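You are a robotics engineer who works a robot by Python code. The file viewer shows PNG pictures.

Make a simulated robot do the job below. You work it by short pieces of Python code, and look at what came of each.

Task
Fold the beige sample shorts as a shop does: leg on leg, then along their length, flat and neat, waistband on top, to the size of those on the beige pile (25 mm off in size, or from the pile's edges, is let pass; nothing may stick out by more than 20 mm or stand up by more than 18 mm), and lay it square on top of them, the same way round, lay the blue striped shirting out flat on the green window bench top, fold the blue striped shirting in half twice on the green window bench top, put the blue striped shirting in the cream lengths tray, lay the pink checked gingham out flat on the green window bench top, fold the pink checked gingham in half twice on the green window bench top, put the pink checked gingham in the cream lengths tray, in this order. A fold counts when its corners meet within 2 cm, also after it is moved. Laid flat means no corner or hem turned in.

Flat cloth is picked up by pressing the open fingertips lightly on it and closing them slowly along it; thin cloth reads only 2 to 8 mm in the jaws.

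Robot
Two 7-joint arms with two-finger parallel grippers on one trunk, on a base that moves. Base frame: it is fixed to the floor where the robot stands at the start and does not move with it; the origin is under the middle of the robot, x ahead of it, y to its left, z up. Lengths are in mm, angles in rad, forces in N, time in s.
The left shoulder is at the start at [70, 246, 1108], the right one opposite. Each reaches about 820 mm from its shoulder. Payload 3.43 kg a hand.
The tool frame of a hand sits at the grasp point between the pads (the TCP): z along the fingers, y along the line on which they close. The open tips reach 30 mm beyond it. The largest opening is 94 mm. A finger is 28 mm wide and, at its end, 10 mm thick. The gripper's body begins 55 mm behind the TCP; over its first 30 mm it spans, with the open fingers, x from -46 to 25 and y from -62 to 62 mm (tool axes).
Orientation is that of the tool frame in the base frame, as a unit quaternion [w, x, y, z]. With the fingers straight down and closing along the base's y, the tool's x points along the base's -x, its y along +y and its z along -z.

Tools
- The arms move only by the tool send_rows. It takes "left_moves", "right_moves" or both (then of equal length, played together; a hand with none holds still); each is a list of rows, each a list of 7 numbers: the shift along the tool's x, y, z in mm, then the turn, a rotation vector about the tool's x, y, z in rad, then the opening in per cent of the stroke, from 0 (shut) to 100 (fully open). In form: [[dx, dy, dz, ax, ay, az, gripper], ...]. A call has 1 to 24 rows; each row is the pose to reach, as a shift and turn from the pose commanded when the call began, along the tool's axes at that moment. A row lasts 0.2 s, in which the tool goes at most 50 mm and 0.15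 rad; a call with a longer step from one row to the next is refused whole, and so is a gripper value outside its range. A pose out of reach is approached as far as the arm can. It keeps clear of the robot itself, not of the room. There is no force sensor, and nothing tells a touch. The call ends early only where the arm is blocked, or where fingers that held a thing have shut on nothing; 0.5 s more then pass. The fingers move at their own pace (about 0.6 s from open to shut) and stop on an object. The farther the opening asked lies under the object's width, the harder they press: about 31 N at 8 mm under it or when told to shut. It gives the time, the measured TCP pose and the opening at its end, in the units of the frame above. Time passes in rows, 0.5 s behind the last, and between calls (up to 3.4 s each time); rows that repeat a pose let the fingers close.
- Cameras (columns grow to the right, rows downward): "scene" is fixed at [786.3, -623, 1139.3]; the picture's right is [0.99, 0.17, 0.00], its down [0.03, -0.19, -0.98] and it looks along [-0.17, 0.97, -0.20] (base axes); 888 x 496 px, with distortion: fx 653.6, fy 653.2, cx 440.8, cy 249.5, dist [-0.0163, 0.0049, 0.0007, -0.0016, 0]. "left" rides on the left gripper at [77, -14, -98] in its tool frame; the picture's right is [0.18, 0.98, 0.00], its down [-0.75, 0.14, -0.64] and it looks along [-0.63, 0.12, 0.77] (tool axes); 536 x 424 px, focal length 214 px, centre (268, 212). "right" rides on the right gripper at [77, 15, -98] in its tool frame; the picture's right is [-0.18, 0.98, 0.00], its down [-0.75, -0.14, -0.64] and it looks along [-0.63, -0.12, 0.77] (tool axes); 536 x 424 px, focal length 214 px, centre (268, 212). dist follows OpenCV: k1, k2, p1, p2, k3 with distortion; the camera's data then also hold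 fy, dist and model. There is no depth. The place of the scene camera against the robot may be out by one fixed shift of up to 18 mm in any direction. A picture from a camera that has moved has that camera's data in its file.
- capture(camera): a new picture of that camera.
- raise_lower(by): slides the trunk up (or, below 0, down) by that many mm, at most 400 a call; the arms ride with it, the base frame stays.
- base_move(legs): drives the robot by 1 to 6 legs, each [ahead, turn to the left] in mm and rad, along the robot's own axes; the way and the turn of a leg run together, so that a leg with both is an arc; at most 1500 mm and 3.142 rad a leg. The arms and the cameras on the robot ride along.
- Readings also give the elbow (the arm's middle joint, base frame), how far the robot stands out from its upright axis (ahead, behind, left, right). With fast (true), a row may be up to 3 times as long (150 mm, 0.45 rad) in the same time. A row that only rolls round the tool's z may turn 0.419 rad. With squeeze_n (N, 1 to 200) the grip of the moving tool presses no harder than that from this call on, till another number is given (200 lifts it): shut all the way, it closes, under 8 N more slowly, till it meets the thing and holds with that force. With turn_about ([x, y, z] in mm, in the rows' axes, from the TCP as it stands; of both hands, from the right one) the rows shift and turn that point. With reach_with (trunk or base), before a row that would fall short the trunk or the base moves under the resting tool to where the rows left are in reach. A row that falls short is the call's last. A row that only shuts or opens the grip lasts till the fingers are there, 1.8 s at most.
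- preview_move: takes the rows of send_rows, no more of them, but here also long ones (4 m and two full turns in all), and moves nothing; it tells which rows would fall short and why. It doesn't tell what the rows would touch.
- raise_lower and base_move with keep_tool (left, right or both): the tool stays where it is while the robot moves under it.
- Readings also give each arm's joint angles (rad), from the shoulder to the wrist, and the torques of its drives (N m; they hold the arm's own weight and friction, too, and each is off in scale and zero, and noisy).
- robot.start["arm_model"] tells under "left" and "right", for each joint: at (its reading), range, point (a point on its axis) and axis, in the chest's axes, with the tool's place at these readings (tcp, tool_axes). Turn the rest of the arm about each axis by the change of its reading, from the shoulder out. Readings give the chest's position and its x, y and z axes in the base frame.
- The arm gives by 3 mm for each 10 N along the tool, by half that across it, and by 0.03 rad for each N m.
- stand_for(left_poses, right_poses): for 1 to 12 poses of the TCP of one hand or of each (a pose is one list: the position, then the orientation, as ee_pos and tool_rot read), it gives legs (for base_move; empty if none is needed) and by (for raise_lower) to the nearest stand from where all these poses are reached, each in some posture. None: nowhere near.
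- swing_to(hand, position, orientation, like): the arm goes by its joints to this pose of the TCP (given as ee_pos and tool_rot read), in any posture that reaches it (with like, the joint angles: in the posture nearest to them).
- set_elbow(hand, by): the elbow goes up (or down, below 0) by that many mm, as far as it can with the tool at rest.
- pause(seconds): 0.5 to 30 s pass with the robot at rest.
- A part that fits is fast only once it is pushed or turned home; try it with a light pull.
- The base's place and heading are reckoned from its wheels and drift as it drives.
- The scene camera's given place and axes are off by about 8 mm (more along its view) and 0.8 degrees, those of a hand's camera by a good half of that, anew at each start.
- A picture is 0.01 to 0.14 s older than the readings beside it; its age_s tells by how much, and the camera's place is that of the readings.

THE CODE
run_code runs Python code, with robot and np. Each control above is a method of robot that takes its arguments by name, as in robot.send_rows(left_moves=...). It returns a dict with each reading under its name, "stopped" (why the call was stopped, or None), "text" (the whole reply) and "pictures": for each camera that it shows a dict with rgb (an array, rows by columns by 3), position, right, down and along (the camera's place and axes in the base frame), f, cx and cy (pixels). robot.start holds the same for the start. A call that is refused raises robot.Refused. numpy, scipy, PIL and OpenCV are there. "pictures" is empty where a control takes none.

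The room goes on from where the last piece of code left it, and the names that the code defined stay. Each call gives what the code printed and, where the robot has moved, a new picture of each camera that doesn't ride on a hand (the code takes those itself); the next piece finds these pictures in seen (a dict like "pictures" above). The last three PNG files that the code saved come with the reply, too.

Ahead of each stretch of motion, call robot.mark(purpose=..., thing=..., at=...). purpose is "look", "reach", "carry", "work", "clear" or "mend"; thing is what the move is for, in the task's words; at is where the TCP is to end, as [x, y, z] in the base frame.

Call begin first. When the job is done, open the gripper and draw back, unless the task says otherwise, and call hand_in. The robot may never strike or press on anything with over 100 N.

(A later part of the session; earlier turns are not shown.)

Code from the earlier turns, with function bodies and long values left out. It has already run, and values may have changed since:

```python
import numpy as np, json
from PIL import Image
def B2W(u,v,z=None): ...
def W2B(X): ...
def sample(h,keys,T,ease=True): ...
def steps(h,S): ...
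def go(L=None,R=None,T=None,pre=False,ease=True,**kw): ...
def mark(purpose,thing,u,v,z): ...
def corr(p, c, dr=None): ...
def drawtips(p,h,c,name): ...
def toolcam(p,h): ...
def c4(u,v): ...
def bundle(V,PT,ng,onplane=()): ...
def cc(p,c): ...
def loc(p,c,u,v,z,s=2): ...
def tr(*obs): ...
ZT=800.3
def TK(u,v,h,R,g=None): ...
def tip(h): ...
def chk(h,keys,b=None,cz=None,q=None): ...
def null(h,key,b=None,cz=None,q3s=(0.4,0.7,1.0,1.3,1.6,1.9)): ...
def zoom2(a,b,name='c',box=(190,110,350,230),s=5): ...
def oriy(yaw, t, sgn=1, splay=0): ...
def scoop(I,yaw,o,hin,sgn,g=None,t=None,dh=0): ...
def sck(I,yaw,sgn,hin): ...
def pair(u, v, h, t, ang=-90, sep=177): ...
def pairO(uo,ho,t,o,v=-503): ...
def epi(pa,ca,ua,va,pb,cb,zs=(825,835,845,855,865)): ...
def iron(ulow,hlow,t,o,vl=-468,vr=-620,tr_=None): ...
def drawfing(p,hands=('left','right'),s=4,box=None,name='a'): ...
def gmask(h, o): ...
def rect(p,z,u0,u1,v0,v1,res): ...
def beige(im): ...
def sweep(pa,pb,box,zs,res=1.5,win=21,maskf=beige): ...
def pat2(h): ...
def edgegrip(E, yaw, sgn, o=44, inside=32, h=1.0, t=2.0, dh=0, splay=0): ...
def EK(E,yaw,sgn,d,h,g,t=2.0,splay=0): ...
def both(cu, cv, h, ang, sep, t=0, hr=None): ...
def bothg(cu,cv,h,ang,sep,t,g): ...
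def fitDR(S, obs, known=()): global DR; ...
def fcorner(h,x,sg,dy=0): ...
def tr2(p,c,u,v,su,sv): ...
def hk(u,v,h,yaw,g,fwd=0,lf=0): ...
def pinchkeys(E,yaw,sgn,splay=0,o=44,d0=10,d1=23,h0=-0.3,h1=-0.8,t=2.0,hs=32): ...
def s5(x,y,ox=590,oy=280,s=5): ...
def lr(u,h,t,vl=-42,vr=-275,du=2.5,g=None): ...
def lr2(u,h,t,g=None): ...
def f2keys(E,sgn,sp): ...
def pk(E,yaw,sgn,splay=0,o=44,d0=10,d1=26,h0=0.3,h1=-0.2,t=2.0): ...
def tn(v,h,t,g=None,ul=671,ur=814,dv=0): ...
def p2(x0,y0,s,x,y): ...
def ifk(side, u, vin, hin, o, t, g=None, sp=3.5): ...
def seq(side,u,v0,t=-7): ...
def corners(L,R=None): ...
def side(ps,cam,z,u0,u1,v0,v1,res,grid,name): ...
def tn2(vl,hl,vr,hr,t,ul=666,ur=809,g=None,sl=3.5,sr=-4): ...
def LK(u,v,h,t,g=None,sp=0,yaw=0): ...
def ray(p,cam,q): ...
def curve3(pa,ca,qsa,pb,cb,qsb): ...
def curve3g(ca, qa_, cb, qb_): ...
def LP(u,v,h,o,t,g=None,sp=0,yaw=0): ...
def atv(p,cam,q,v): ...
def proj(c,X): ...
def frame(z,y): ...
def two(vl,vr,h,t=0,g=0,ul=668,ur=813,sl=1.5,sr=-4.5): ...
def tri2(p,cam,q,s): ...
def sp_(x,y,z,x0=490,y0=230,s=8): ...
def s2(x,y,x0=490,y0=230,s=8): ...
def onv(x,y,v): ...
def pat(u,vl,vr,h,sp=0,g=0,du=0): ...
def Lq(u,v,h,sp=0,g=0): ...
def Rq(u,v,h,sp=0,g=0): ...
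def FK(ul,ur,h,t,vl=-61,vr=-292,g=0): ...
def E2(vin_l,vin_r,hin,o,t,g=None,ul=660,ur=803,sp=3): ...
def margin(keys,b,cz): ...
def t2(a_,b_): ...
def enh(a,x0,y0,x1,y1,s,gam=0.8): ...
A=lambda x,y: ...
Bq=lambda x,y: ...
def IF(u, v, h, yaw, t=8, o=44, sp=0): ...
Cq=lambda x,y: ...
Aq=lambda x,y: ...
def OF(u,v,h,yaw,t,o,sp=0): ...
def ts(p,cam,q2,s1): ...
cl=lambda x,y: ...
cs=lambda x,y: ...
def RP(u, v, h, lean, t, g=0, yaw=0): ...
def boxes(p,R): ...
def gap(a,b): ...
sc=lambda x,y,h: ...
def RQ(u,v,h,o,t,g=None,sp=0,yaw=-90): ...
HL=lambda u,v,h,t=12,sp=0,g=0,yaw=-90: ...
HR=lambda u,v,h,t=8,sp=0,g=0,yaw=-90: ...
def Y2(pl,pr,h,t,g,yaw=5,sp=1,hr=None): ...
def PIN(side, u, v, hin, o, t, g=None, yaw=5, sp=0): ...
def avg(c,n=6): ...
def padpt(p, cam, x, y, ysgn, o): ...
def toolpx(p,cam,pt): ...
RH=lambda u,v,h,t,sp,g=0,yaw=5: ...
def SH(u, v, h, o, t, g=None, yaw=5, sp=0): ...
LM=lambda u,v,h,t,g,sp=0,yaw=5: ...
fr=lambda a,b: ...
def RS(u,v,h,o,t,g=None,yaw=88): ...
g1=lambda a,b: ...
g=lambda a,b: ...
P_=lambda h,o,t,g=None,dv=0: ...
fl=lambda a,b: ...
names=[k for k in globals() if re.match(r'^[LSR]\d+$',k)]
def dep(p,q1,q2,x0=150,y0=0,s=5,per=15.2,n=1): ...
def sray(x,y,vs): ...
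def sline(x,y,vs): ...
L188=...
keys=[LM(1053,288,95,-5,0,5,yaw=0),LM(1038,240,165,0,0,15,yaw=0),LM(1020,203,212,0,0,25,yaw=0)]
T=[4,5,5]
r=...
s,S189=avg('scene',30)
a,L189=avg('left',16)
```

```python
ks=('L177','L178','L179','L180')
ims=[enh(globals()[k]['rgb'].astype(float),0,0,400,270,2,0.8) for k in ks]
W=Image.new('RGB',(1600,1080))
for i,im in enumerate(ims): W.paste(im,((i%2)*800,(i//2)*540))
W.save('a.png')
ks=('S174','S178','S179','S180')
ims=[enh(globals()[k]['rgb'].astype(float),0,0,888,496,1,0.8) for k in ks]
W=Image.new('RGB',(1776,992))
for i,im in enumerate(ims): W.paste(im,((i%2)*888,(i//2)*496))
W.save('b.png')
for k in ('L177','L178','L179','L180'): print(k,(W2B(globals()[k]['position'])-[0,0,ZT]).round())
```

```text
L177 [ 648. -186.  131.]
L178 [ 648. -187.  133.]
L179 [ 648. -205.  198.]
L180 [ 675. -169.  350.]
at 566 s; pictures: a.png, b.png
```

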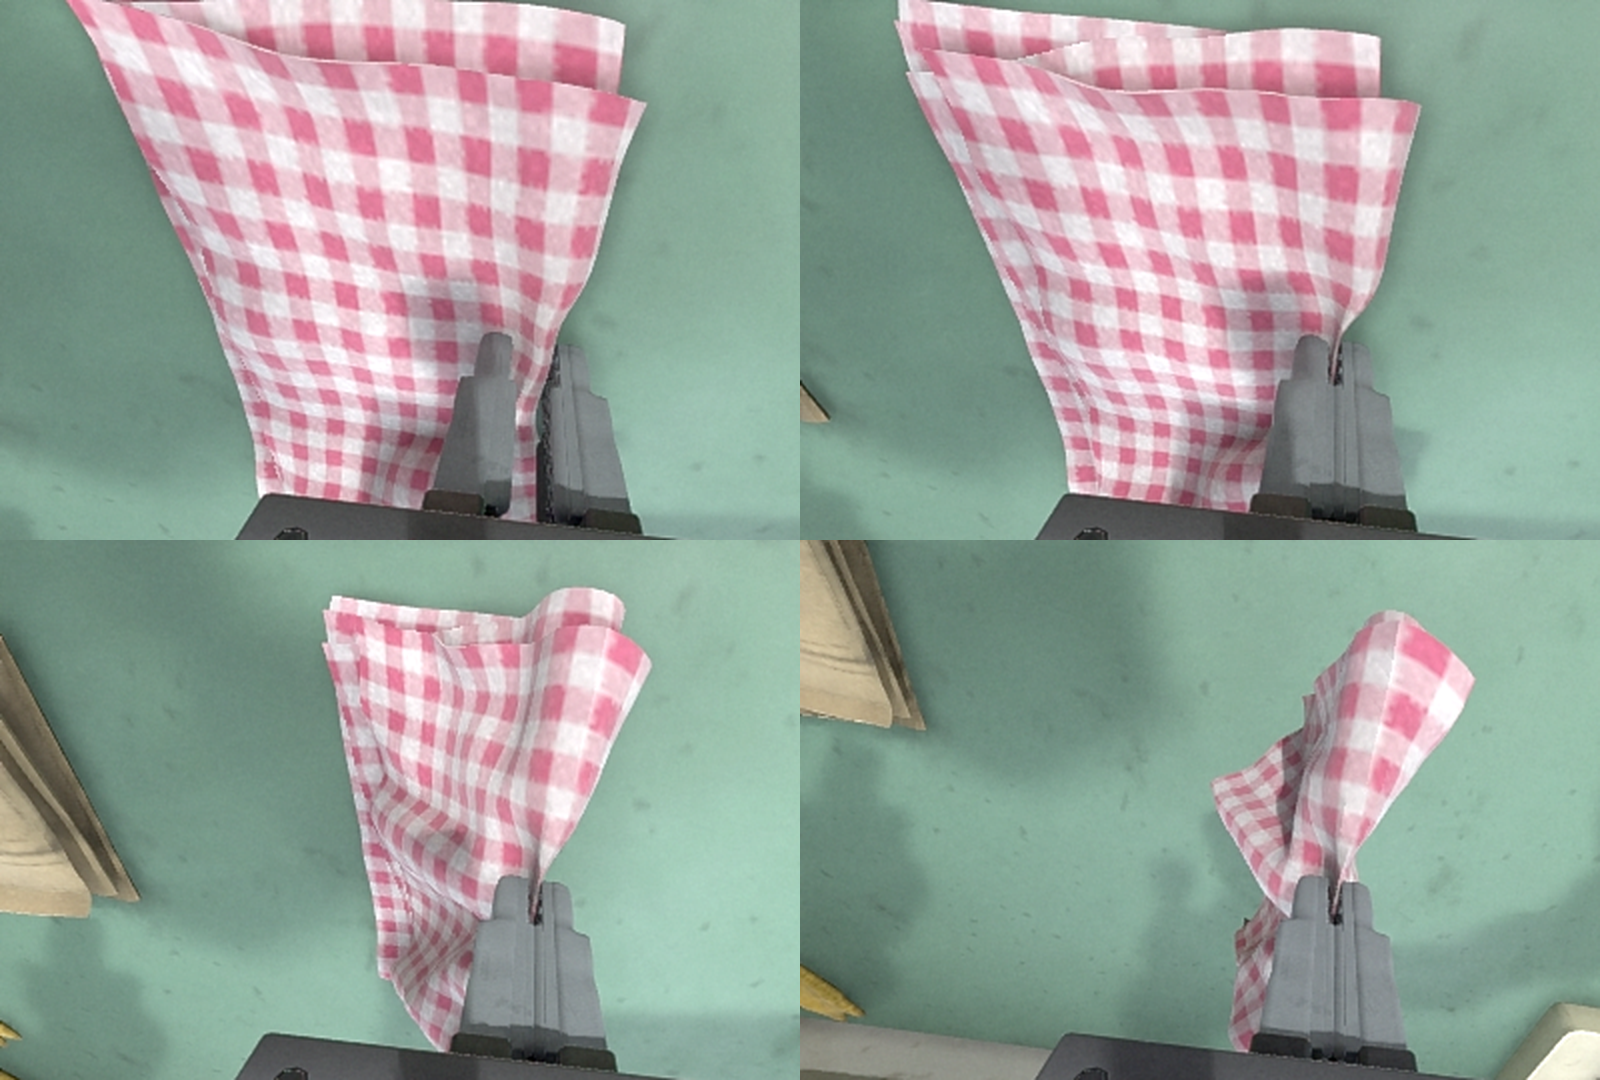

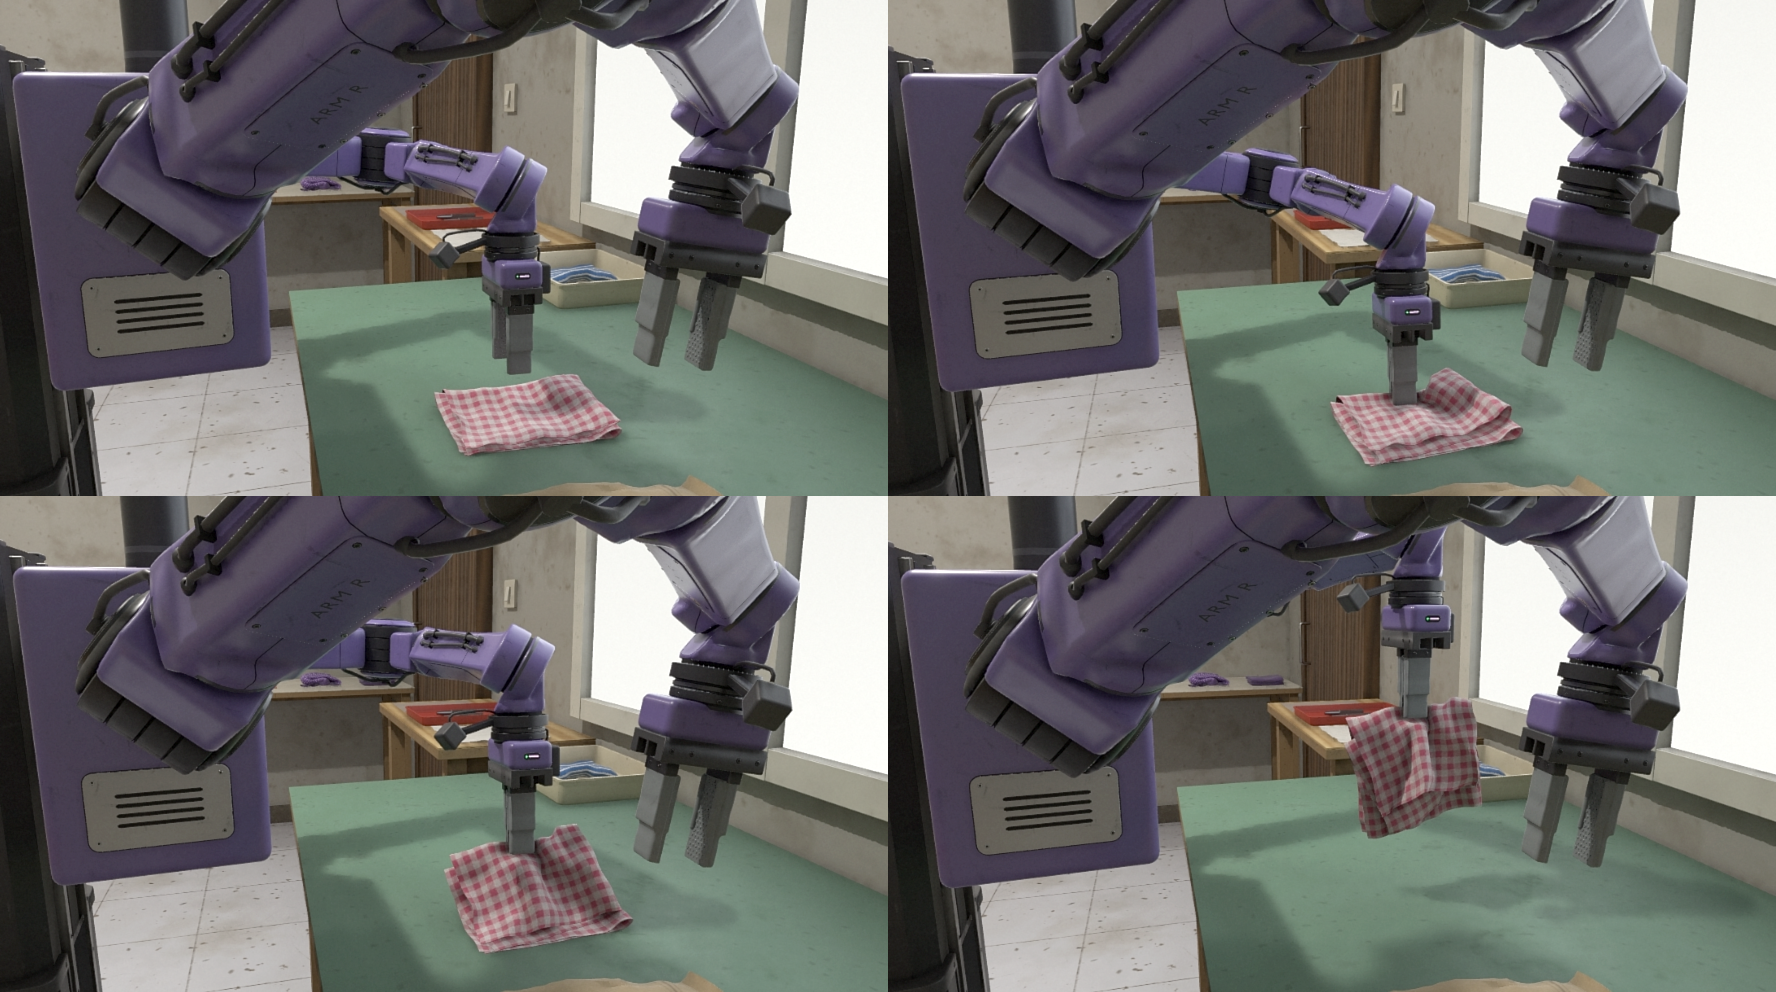

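```python
def f18(x,y): return 560+(x+.5)/18-.5,215+(y+.5)/18-.5
def f14(x,y): return 600+(x+.5)/14-.5,160+(y+.5)/14-.5
def f8(x,y): return 520+(x+.5)/8-.5,150+(y+.5)/8-.5
print('tips',sline(*f8(565,328),(192,)),tip('left'))
for n,q in (('NL',f18(470,815)),('FL',f18(720,890)),('FR',f18(590,1030)),('flute',f18(925,425)),('tubeT',f14(590,830)),('tubeB',f14(565,955)),('ridge far',f14(310,115)),('ridge hem',f8(203,462))): print(n,sline(*q,(140,160,180,200,220,240)))
print('flute',ts(L189,'left',p2(200,20,7,65,648),f18(925,425)))
print('ridge hem',ts(L189,'left',p2(200,20,7,1030,380),f8(203,462)))
print('FR?',ts(L189,'left',p2(200,20,7,452,190),f18(590,1030)))
print('NL?',ts(L189,'left',p2(200,20,7,330,385),f18(470,815)))
print('far',ts(L189,'left',p2(150,0,5,312,1190),f14(310,115)),ts(L189,'left',p2(150,0,5,312,1190),f14(590,830)))
```

```text
tips [[1017.0, 192.0, 216.0]] [1019.1  203.9  211.9]
NL [[986.0, 140.0, 98.0], [996.0, 160.0, 94.0], [1006.0, 180.0, 89.0], [1017.0, 200.0, 84.0], [1027.0, 220.0, 79.0], [1037.0, 240.0, 74.0]]
FL [[1014.0, 140.0, 89.0], [1025.0, 160.0, 84.0], [1035.0, 180.0, 79.0], [1046.0, 200.0, 74.0], [1057.0, 220.0, 69.0], [1068.0, 240.0, 64.0]]
FR [[1000.0, 140.0, 75.0], [1011.0, 160.0, 70.0], [1021.0, 180.0, 65.0], [1031.0, 200.0, 60.0], [1042.0, 220.0, 54.0], [1052.0, 240.0, 49.0]]
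flute [[1034.0, 140.0, 135.0], [1045.0, 160.0, 131.0], [1057.0, 180.0, 127.0], [1068.0, 200.0, 123.0], [1079.0, 220.0, 119.0], [1090.0, 240.0, 115.0]]
tubeT [[1095.0, 140.0, 168.0], [1107.0, 160.0, 164.0], [1119.0, 180.0, 161.0], [1131.0, 200.0, 157.0], [1144.0, 220.0, 154.0], [1156.0, 240.0, 150.0]]
tubeB [[1092.0, 140.0, 152.0], [1104.0, 160.0, 148.0], [1116.0, 180.0, 144.0], [1129.0, 200.0, 140.0], [1141.0, 220.0, 136.0], [1153.0, 240.0, 132.0]]
ridge far [[1049.0, 140.0, 261.0], [1061.0, 160.0, 260.0], [1072.0, 180.0, 258.0], [1084.0, 200.0, 256.0], [1095.0, 220.0, 254.0], [1107.0, 240.0, 253.0]]
ridge hem [[905.0, 140.0, 197.0], [914.0, 160.0, 194.0], [922.0, 180.0, 191.0], [931.0, 200.0, 188.0], [939.0, 220.0, 185.0], [948.0, 240.0, 182.0]]
flute (array([1036.6,  146.4,  133.1]), [1.5, 1.5])
ridge hem (array([946.7, 232.1, 183.6]), [1.9, 1.9])
FR? (array([1016.7,  185.8,   60.8]), [7.3, 7.3])
NL? (array([1011.5,  177.9,   92.4]), [6.7, 6.7])
far (array([1062.8,  168.1,  250.8]), [8.5, 8.5]) (array([1116.6,  161.2,  193.5]), [30.7, 30.7])
at 566 s; pictures: none, as the robot has not moved
```

```python
ks=[k for k in sorted(names,key=lambda k:(int(k[1:]),k[0])) if k[0] in 'LR' and isinstance(globals()[k],dict) and 'position' in globals()[k]]
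sel=[]
for k in ks:
    P=W2B(globals()[k]['position'])-[0,0,ZT]
    if P[0]>850 and P[1]>100 and int(k[1:])<180: sel.append(k);print(k,P.round())
ims=[enh(globals()[k]['rgb'].astype(float),0,0,536,300,1,0.8) for k in sel]
W=Image.new('RGB',(536*3,300*((len(ims)+2)//3)))
for i,im in enumerate(ims): W.paste(im,((i%3)*536,(i//3)*300))
W.save('a.png')
```

```text
L8 [927. 134. 166.]
L9 [951. 139. 140.]
L86 [974. 302. 329.]
L87 [976. 249. 219.]
L88 [977. 166. 133.]
L89 [976. 331. 234.]
L90 [977. 319. 238.]
L91 [977. 318. 216.]
L92 [977. 279. 188.]
L93 [978. 338. 248.]
L94 [978. 345. 241.]
L95 [978. 367. 240.]
L96 [978. 330. 189.]
L97 [978. 238. 118.]
L98 [978. 236. 128.]
L99 [941. 247. 246.]
R101 [959. 142. 170.]
R102 [956. 168. 129.]
at 566 s; pictures: a.png
```

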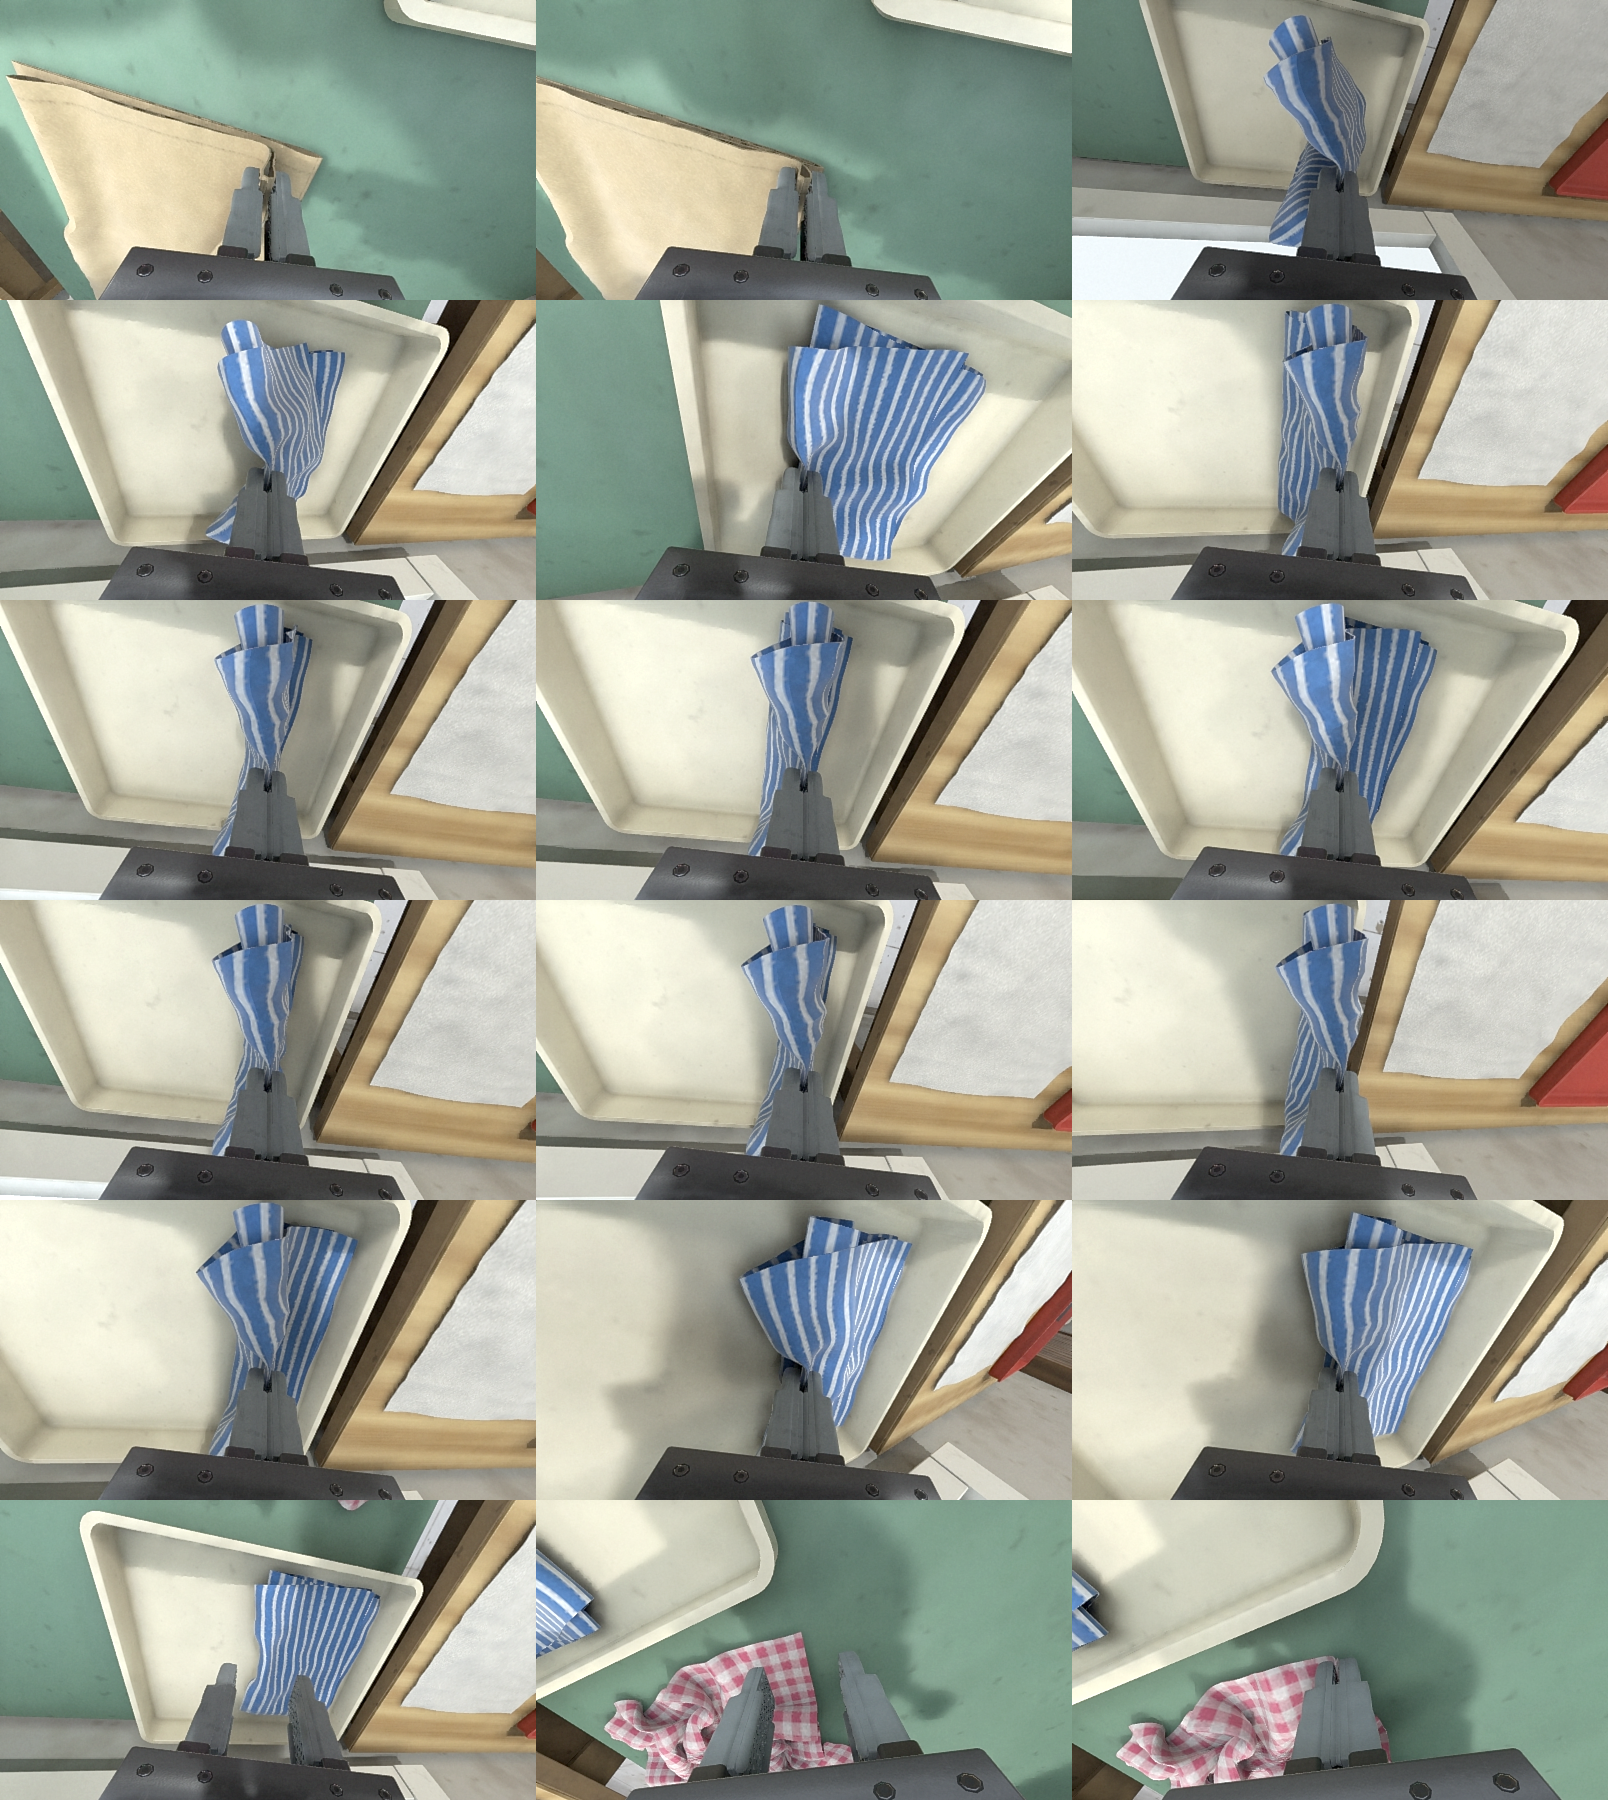

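```python
from PIL import ImageDraw
im=enh(a,150,20,400,280,5,0.7);d=ImageDraw.Draw(im)
pc=cc(L189,'left')
def pj(pc,X):
    w=B2W(X[0],X[1],X[2]+ZT)-np.array(pc['position']);z=w@np.array(pc['along'])
    return pc['cx']+pc['f']*(w@np.array(pc['right']))/z,pc['cy']+pc['f']*(w@np.array(pc['down']))/z
for n,q,c in (('T',f14(590,830),'blue'),('B',f14(565,955),'yellow'),('R',f14(310,115),'lime'),('NL',f18(470,815),'black'),('FL',f18(720,890),'cyan'),('FR',f18(590,1030),'red')):
    for X in sline(*q,(140,160,180,200,220,240)):
        x,y=pj(pc,X);x=(x-150+.5)*5;y=(y-20+.5)*5
        d.ellipse([x-4,y-4,x+4,y+4],fill=c);d.text((x+5,y-12),n+str(int(X[1])),fill=c)
im.save('a.png')
```

```text
at 566 s; pictures: a.png
```

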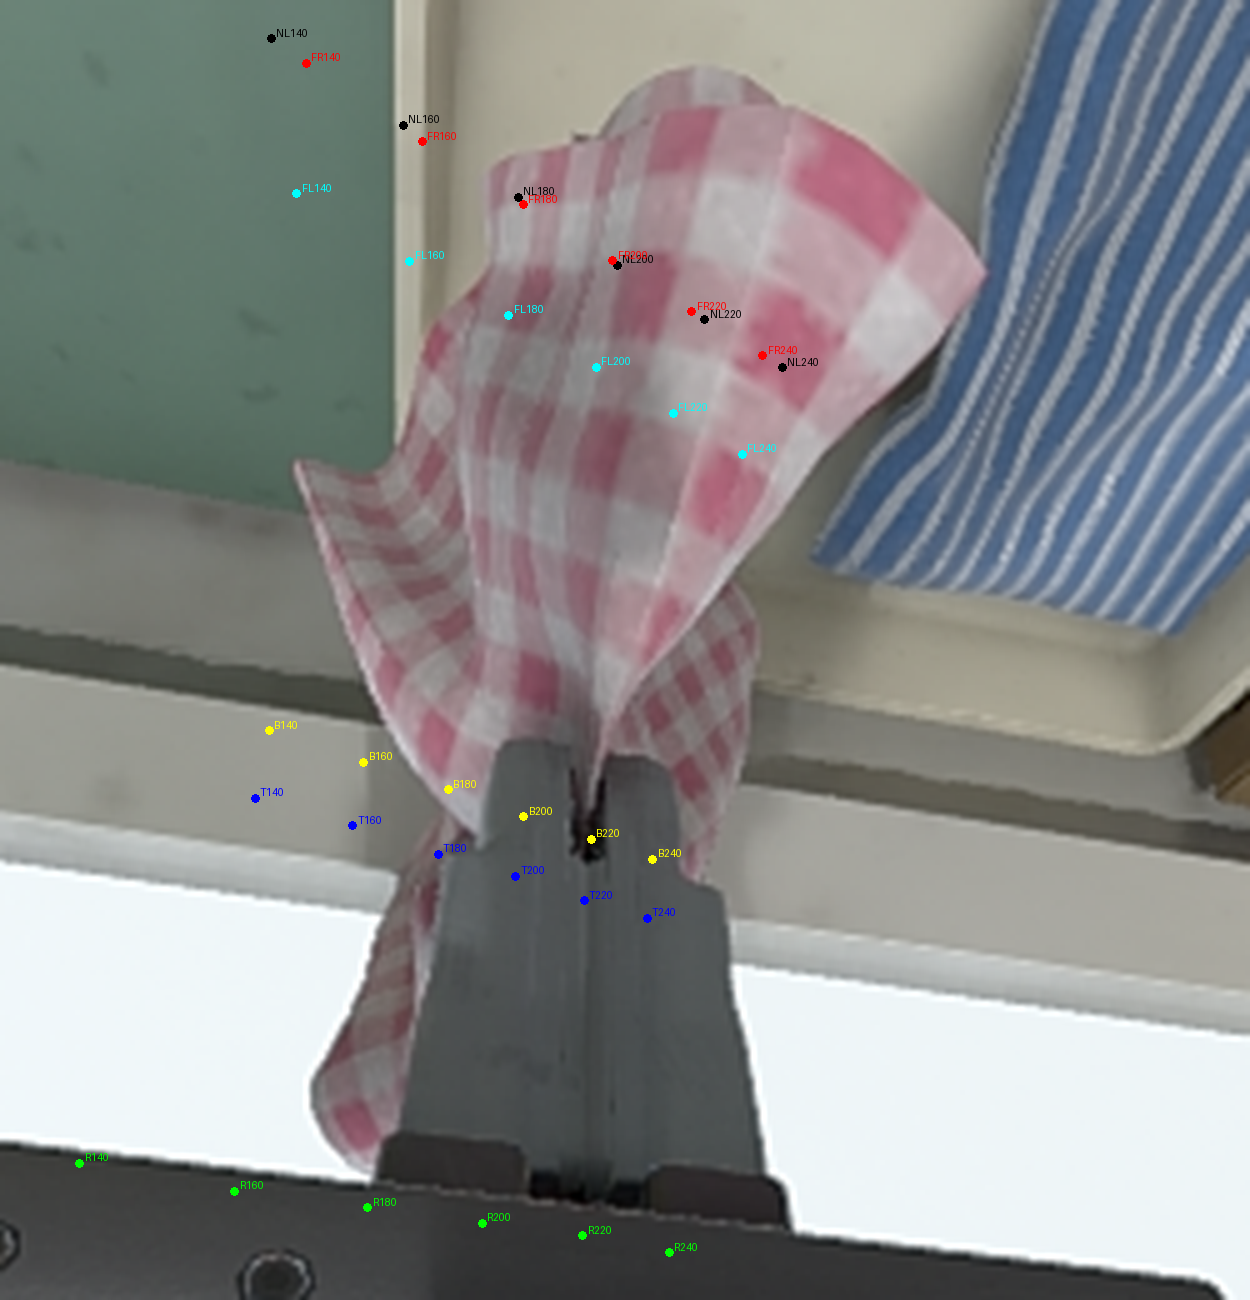

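```python
keys=[LM(1040,135,214,0,0,12,yaw=0),LM(1051,98,182,0,0,0,yaw=0),LM(1051,112,149,0,0,-4,yaw=0),LM(1051,155,132,0,0,-4,yaw=-1),LM(1051,200,112,0,0,-3,yaw=-2),LM(1051,236,88,0,0,-2,yaw=-3)]
T=[4,3,3,3,3,4]
r=go(keys,None,T,pre=True)
if 'short' not in r['text'] and steps('left',sample('left',keys,T))[1]<0.15:
    mark('mend','pink checked gingham',1051,236,ZT+118)
    r=go(keys,None,T)
    a,L190=avg('left',8);s,S190=avg('scene',8)
    print(tip('left'))
    enh(a,110,0,360,260,5,0.8).save('a.png');enh(s,530,200,690,320,8,0.8).save('b.png')
```

```text
rows 20 {'left': [20.731, 0.079]}
every row is in reach
rows 20 {'left': [20.731, 0.079]}
t 570.6 stopped None base [ 470.4 -193.1   -4.7] chest z 1101.7
left [1050.9  236.7  918.4] err [-1.1  0.8  0.1] rot err [ 0.  -0.   0.1] open 3.2 q [1.46, 1.14, 1.75, 1.29, -0.94, -2.05, 0.87] elbow [ 725.  283. 1091.]
right [ 897.3 -513.2  973. ] err [-0.4  0.3  0.5] rot err [0. 0. 0.] open 40.0 q [2.45, 0.92, 0.66, 1.86, -0.48, -1.73, -0.29] elbow [ 641. -675. 1233.]
[1049.9  236.8   88.1]
at 571 s; pictures: scene, a.png, b.png
```

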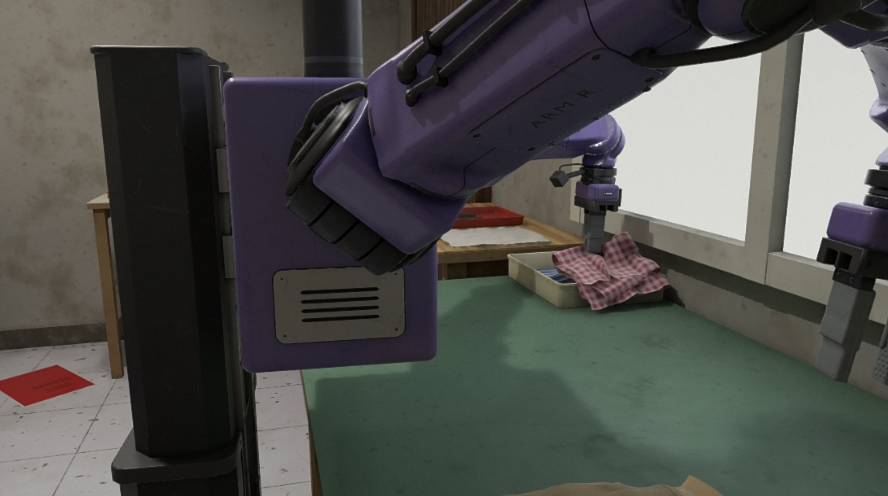

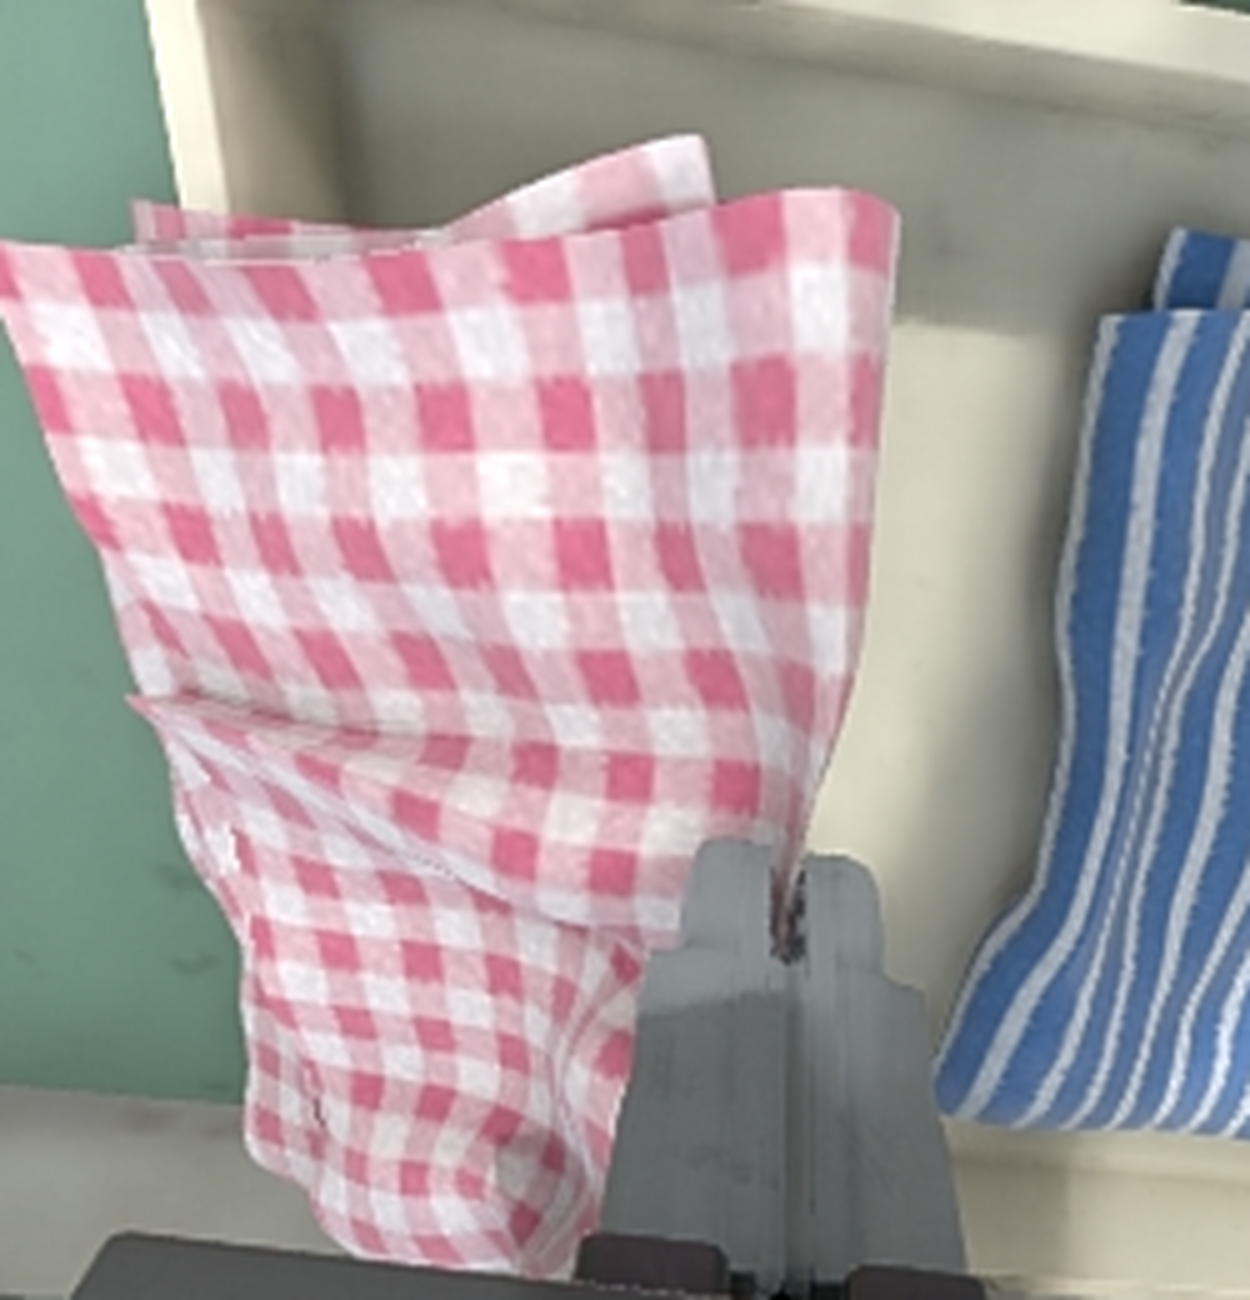

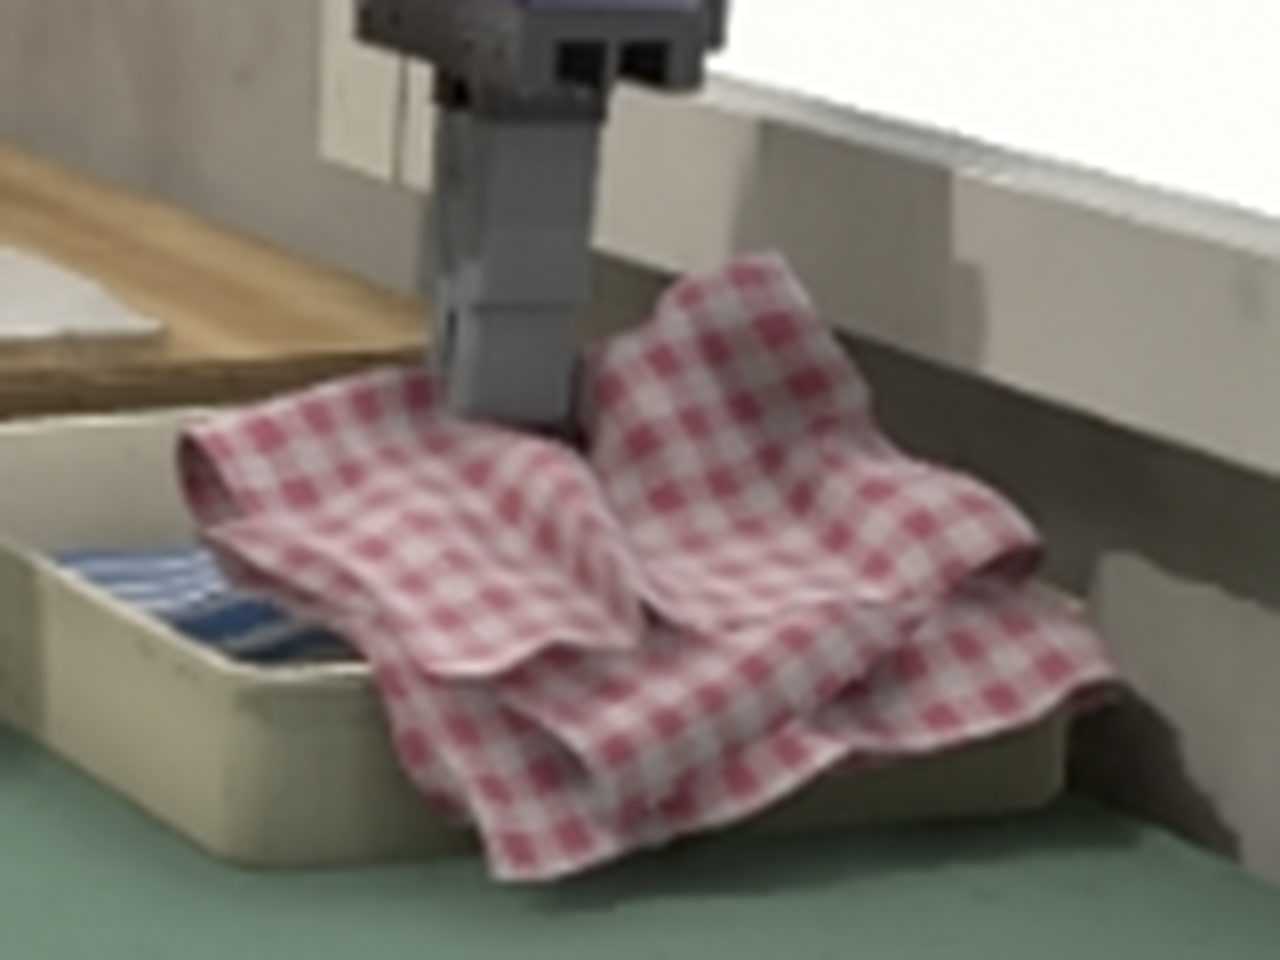

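```python
a,L190=avg('left',16);s,S190=avg('scene',24)
enh(a,80,10,230,160,8,0.9).save('a.png')
enh(a,120,130,240,265,9,0.9).save('b.png')
enh(s,565,255,680,320,14,0.7).save('c.png')
```

```text
at 571 s; pictures: a.png, b.png, c.png
```

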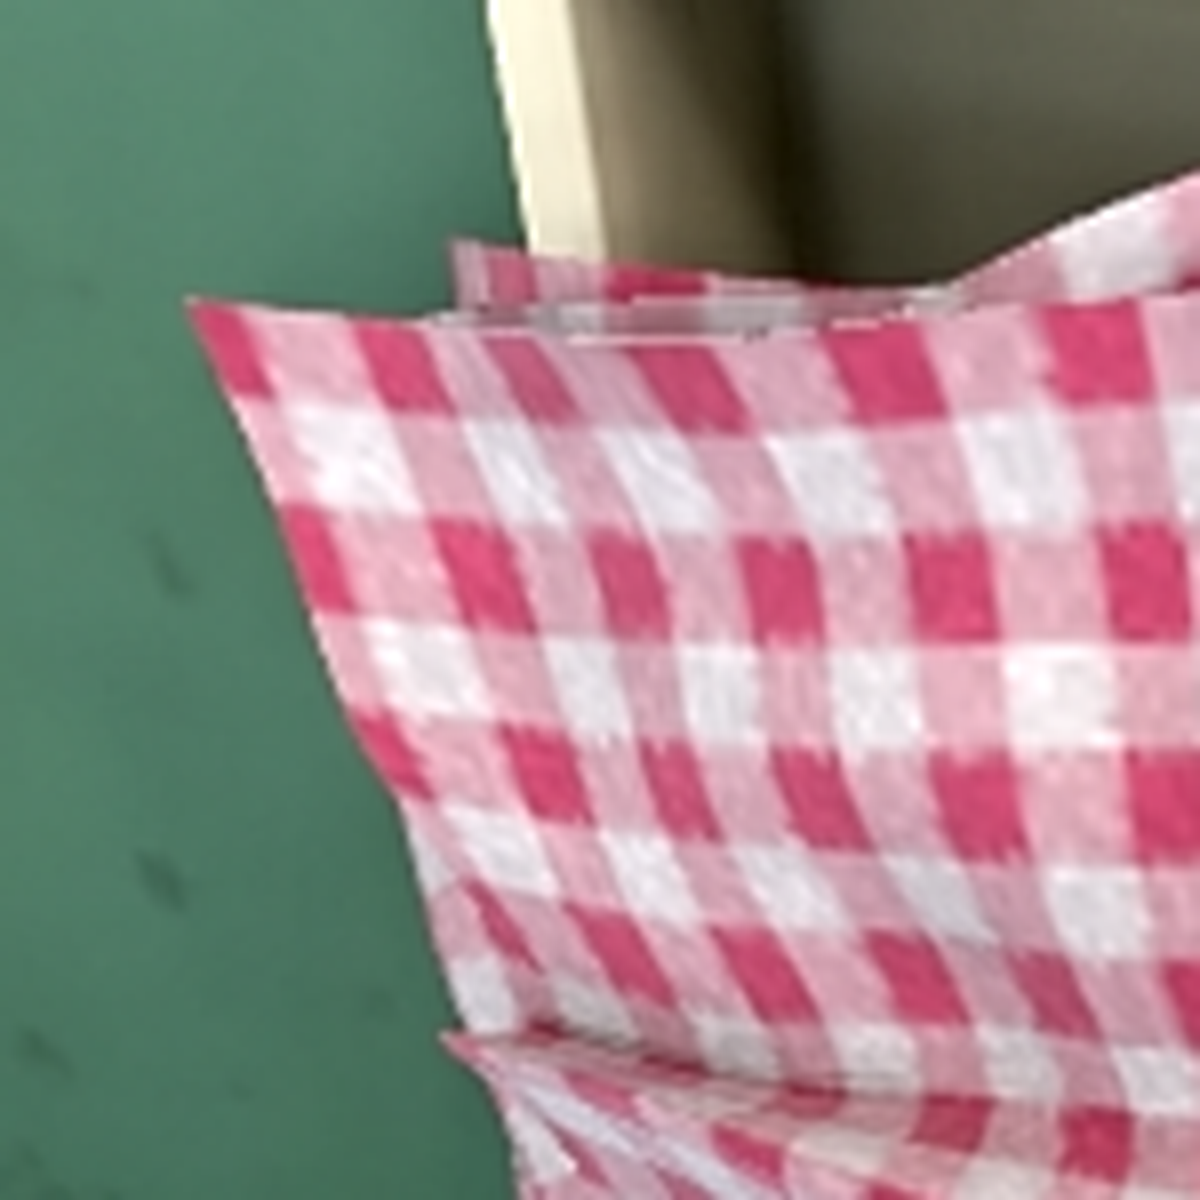

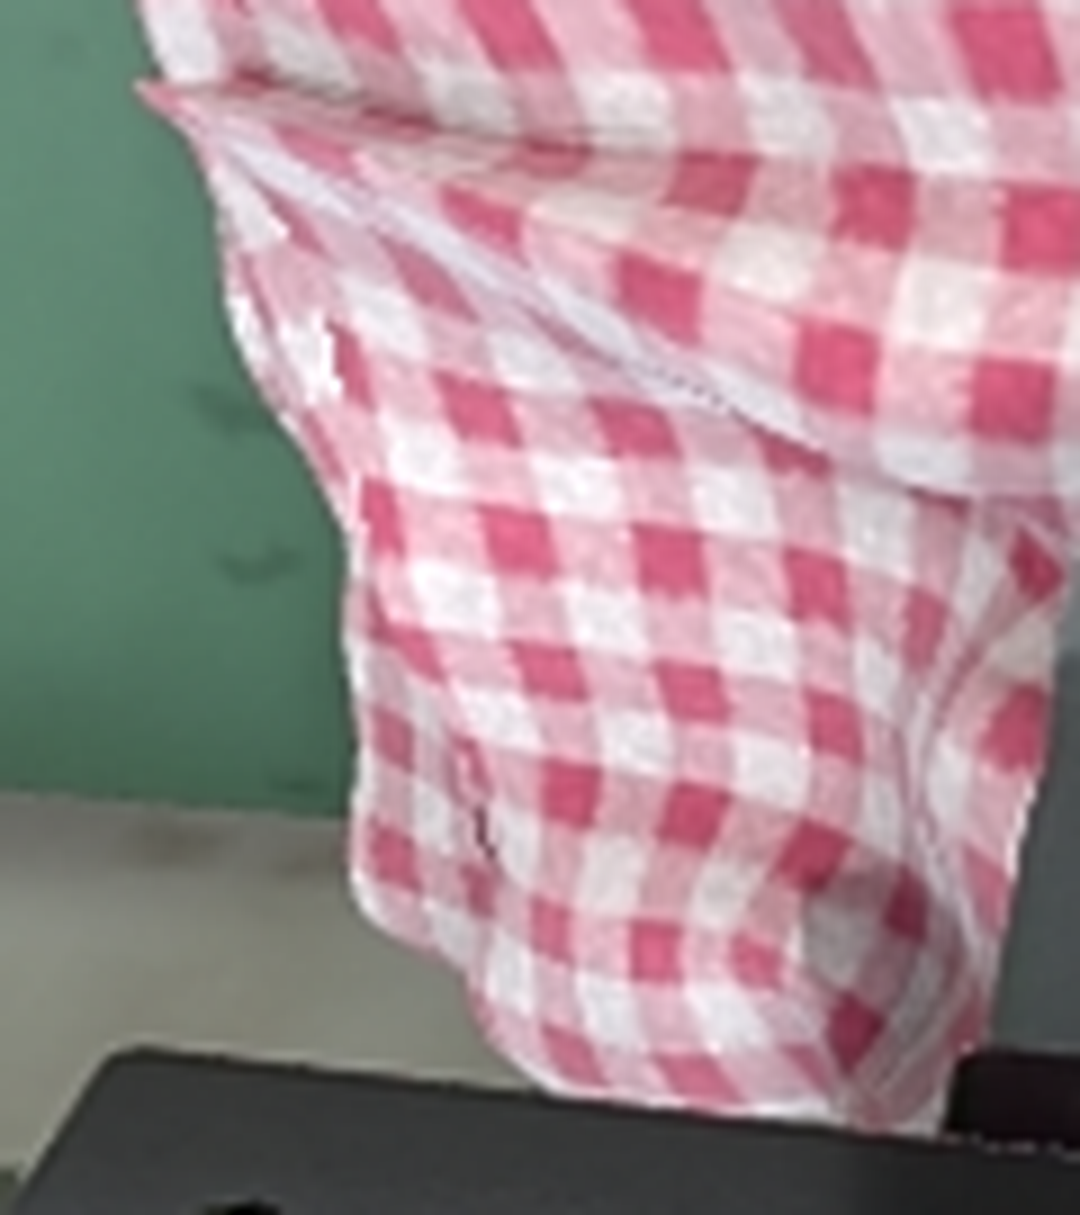

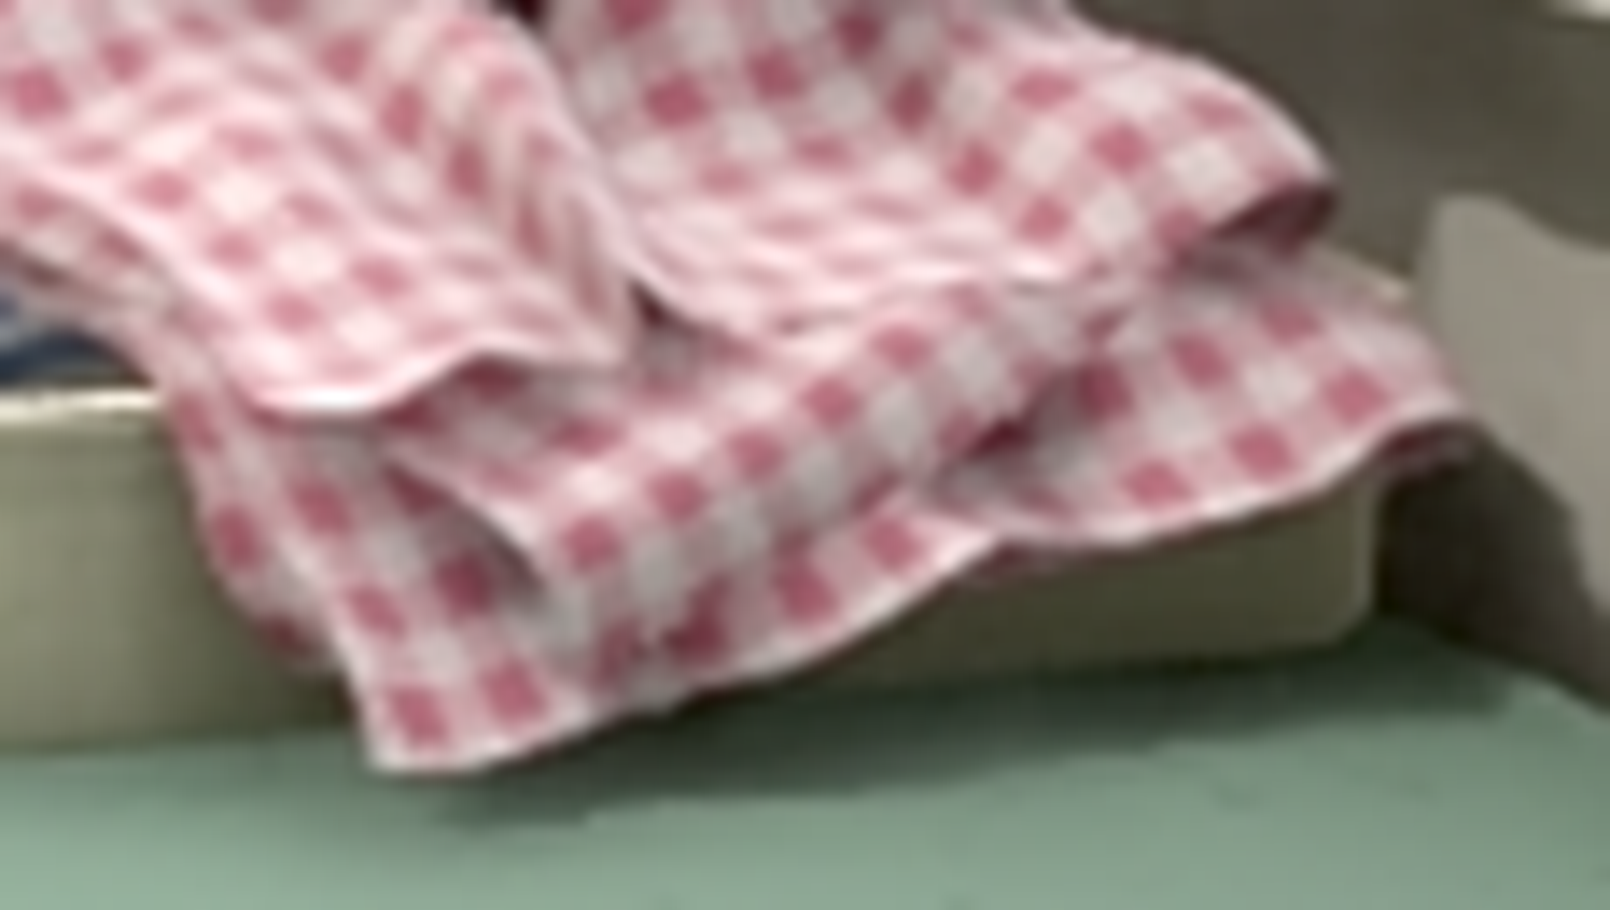

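```python
def g14(x,y): return 565+(x+.5)/14-.5,255+(y+.5)/14-.5
def g8(x,y): return 530+(x+.5)/8-.5,200+(y+.5)/8-.5
print('NL',ts(L190,'left',p2(80,10,8,187,298),g14(258,408)))
print('NR',ts(L190,'left',p2(80,10,8,450,240),g14(285,660)))
print('flute',ts(L190,'left',p2(120,130,9,137,88),g14(635,285)))
print('T',ts(L190,'left',p2(120,130,9,480,1020),g14(1335,195)))
print('B',ts(L190,'left',p2(120,130,9,365,915),g14(1470,430)))
print('ridge hem outer',ts(L190,'left',p2(110,0,5,890,200),g8(180,440)))
print('ridge hem inner',ts(L190,'left',p2(110,0,5,700,137),g8(200,535)))
print('FR',sline(*g14(375,770),(115,125,135,145)))
print('FL',sline(*g14(570,680),(115,125,135,145)))
print('FL knee',sline(*g14(545,565),(115,125,135,145)))
print('far ridge',sline(*g8(770,255),(200,220,240)))
for n,P in (('FR',sline(*g14(375,770),(115,125,135,145))),('FL',sline(*g14(570,680),(115,125,135,145)))):
    print(n,[tuple(((np.array(pj(cc(L190,'left'),X))-[80,10]+.5)*8).round()) for X in P])
```

```text
NL (array([981.3, 131.3,  57.6]), [3.2, 3.2])
NR (array([981.6, 132.5,  22.5]), [2.0, 2.0])
flute (array([1035.9,  140.4,   67.2]), [0.1, 0.1])
T (array([1144.6,  152.2,   67.8]), [2.2, 2.2])
B (array([1153.2,  128.8,   41.8]), [0.3, 0.3])
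ridge hem outer (array([965.6, 237.7,  89.4]), [1.2, 1.2])
ridge hem inner (array([962.7, 218. ,  70.5]), [1.2, 1.2])
FR [[988.0, 115.0, 13.0], [993.0, 125.0, 9.0], [998.0, 135.0, 6.0], [1004.0, 145.0, 3.0]]
FL [[1015.0, 115.0, 22.0], [1020.0, 125.0, 19.0], [1026.0, 135.0, 16.0], [1031.0, 145.0, 13.0]]
FL knee [[1011.0, 115.0, 38.0], [1016.0, 125.0, 35.0], [1022.0, 135.0, 32.0], [1027.0, 145.0, 29.0]]
far ridge [[1099.0, 200.0, 134.0], [1110.0, 220.0, 131.0], [1122.0, 240.0, 127.0]]
FR [(np.float64(320.0), np.float64(319.0)), (np.float64(460.0), np.float64(397.0)), (np.float64(585.0), np.float64(469.0)), (np.float64(703.0), np.float64(547.0))]
FL [(np.float64(348.0), np.float64(649.0)), (np.float64(476.0), np.float64(712.0)), (np.float64(596.0), np.float64(781.0)), (np.float64(707.0), np.float64(835.0))]
at 571 s; pictures: none, as the robot has not moved
```

```python
keys=[LM(1048,268,66,0,0,0,yaw=-8)]
T=[6]
r=go(keys,None,T,pre=True)
if 'short' not in r['text'] and steps('left',sample('left',keys,T))[1]<0.15:
    mark('carry','pink checked gingham',1048,268,ZT+96)
    r=go(keys,None,T)
    a,L191=avg('left',12);s,S191=avg('scene',16)
    print(tip('left'))
    enh(a,70,0,330,270,5,0.9).save('a.png');enh(s,530,220,680,320,10,0.75).save('b.png')
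```

```text
rows 6 {'left': [8.069, 0.019]}
every row is in reach
rows 6 {'left': [8.069, 0.019]}
t 572.6 stopped None base [ 470.4 -193.1   -4.7] chest z 1101.7
left [1047.   268.3  896.2] err [-1.   0.3 -0.1] rot err [-0.1  0.1 -0. ] open 3.0 q [1.41, 1.19, 1.75, 1.27, -1.01, -1.93, 0.64] elbow [ 712.  293. 1085.]
right [ 897.3 -513.2  973. ] err [-0.4  0.3  0.5] rot err [0. 0. 0.] open 40.0 q [2.45, 0.92, 0.66, 1.86, -0.48, -1.73, -0.29] elbow [ 641. -675. 1233.]
[1047.   268.2   65.9]
at 573 s; pictures: scene, a.png, b.png
```

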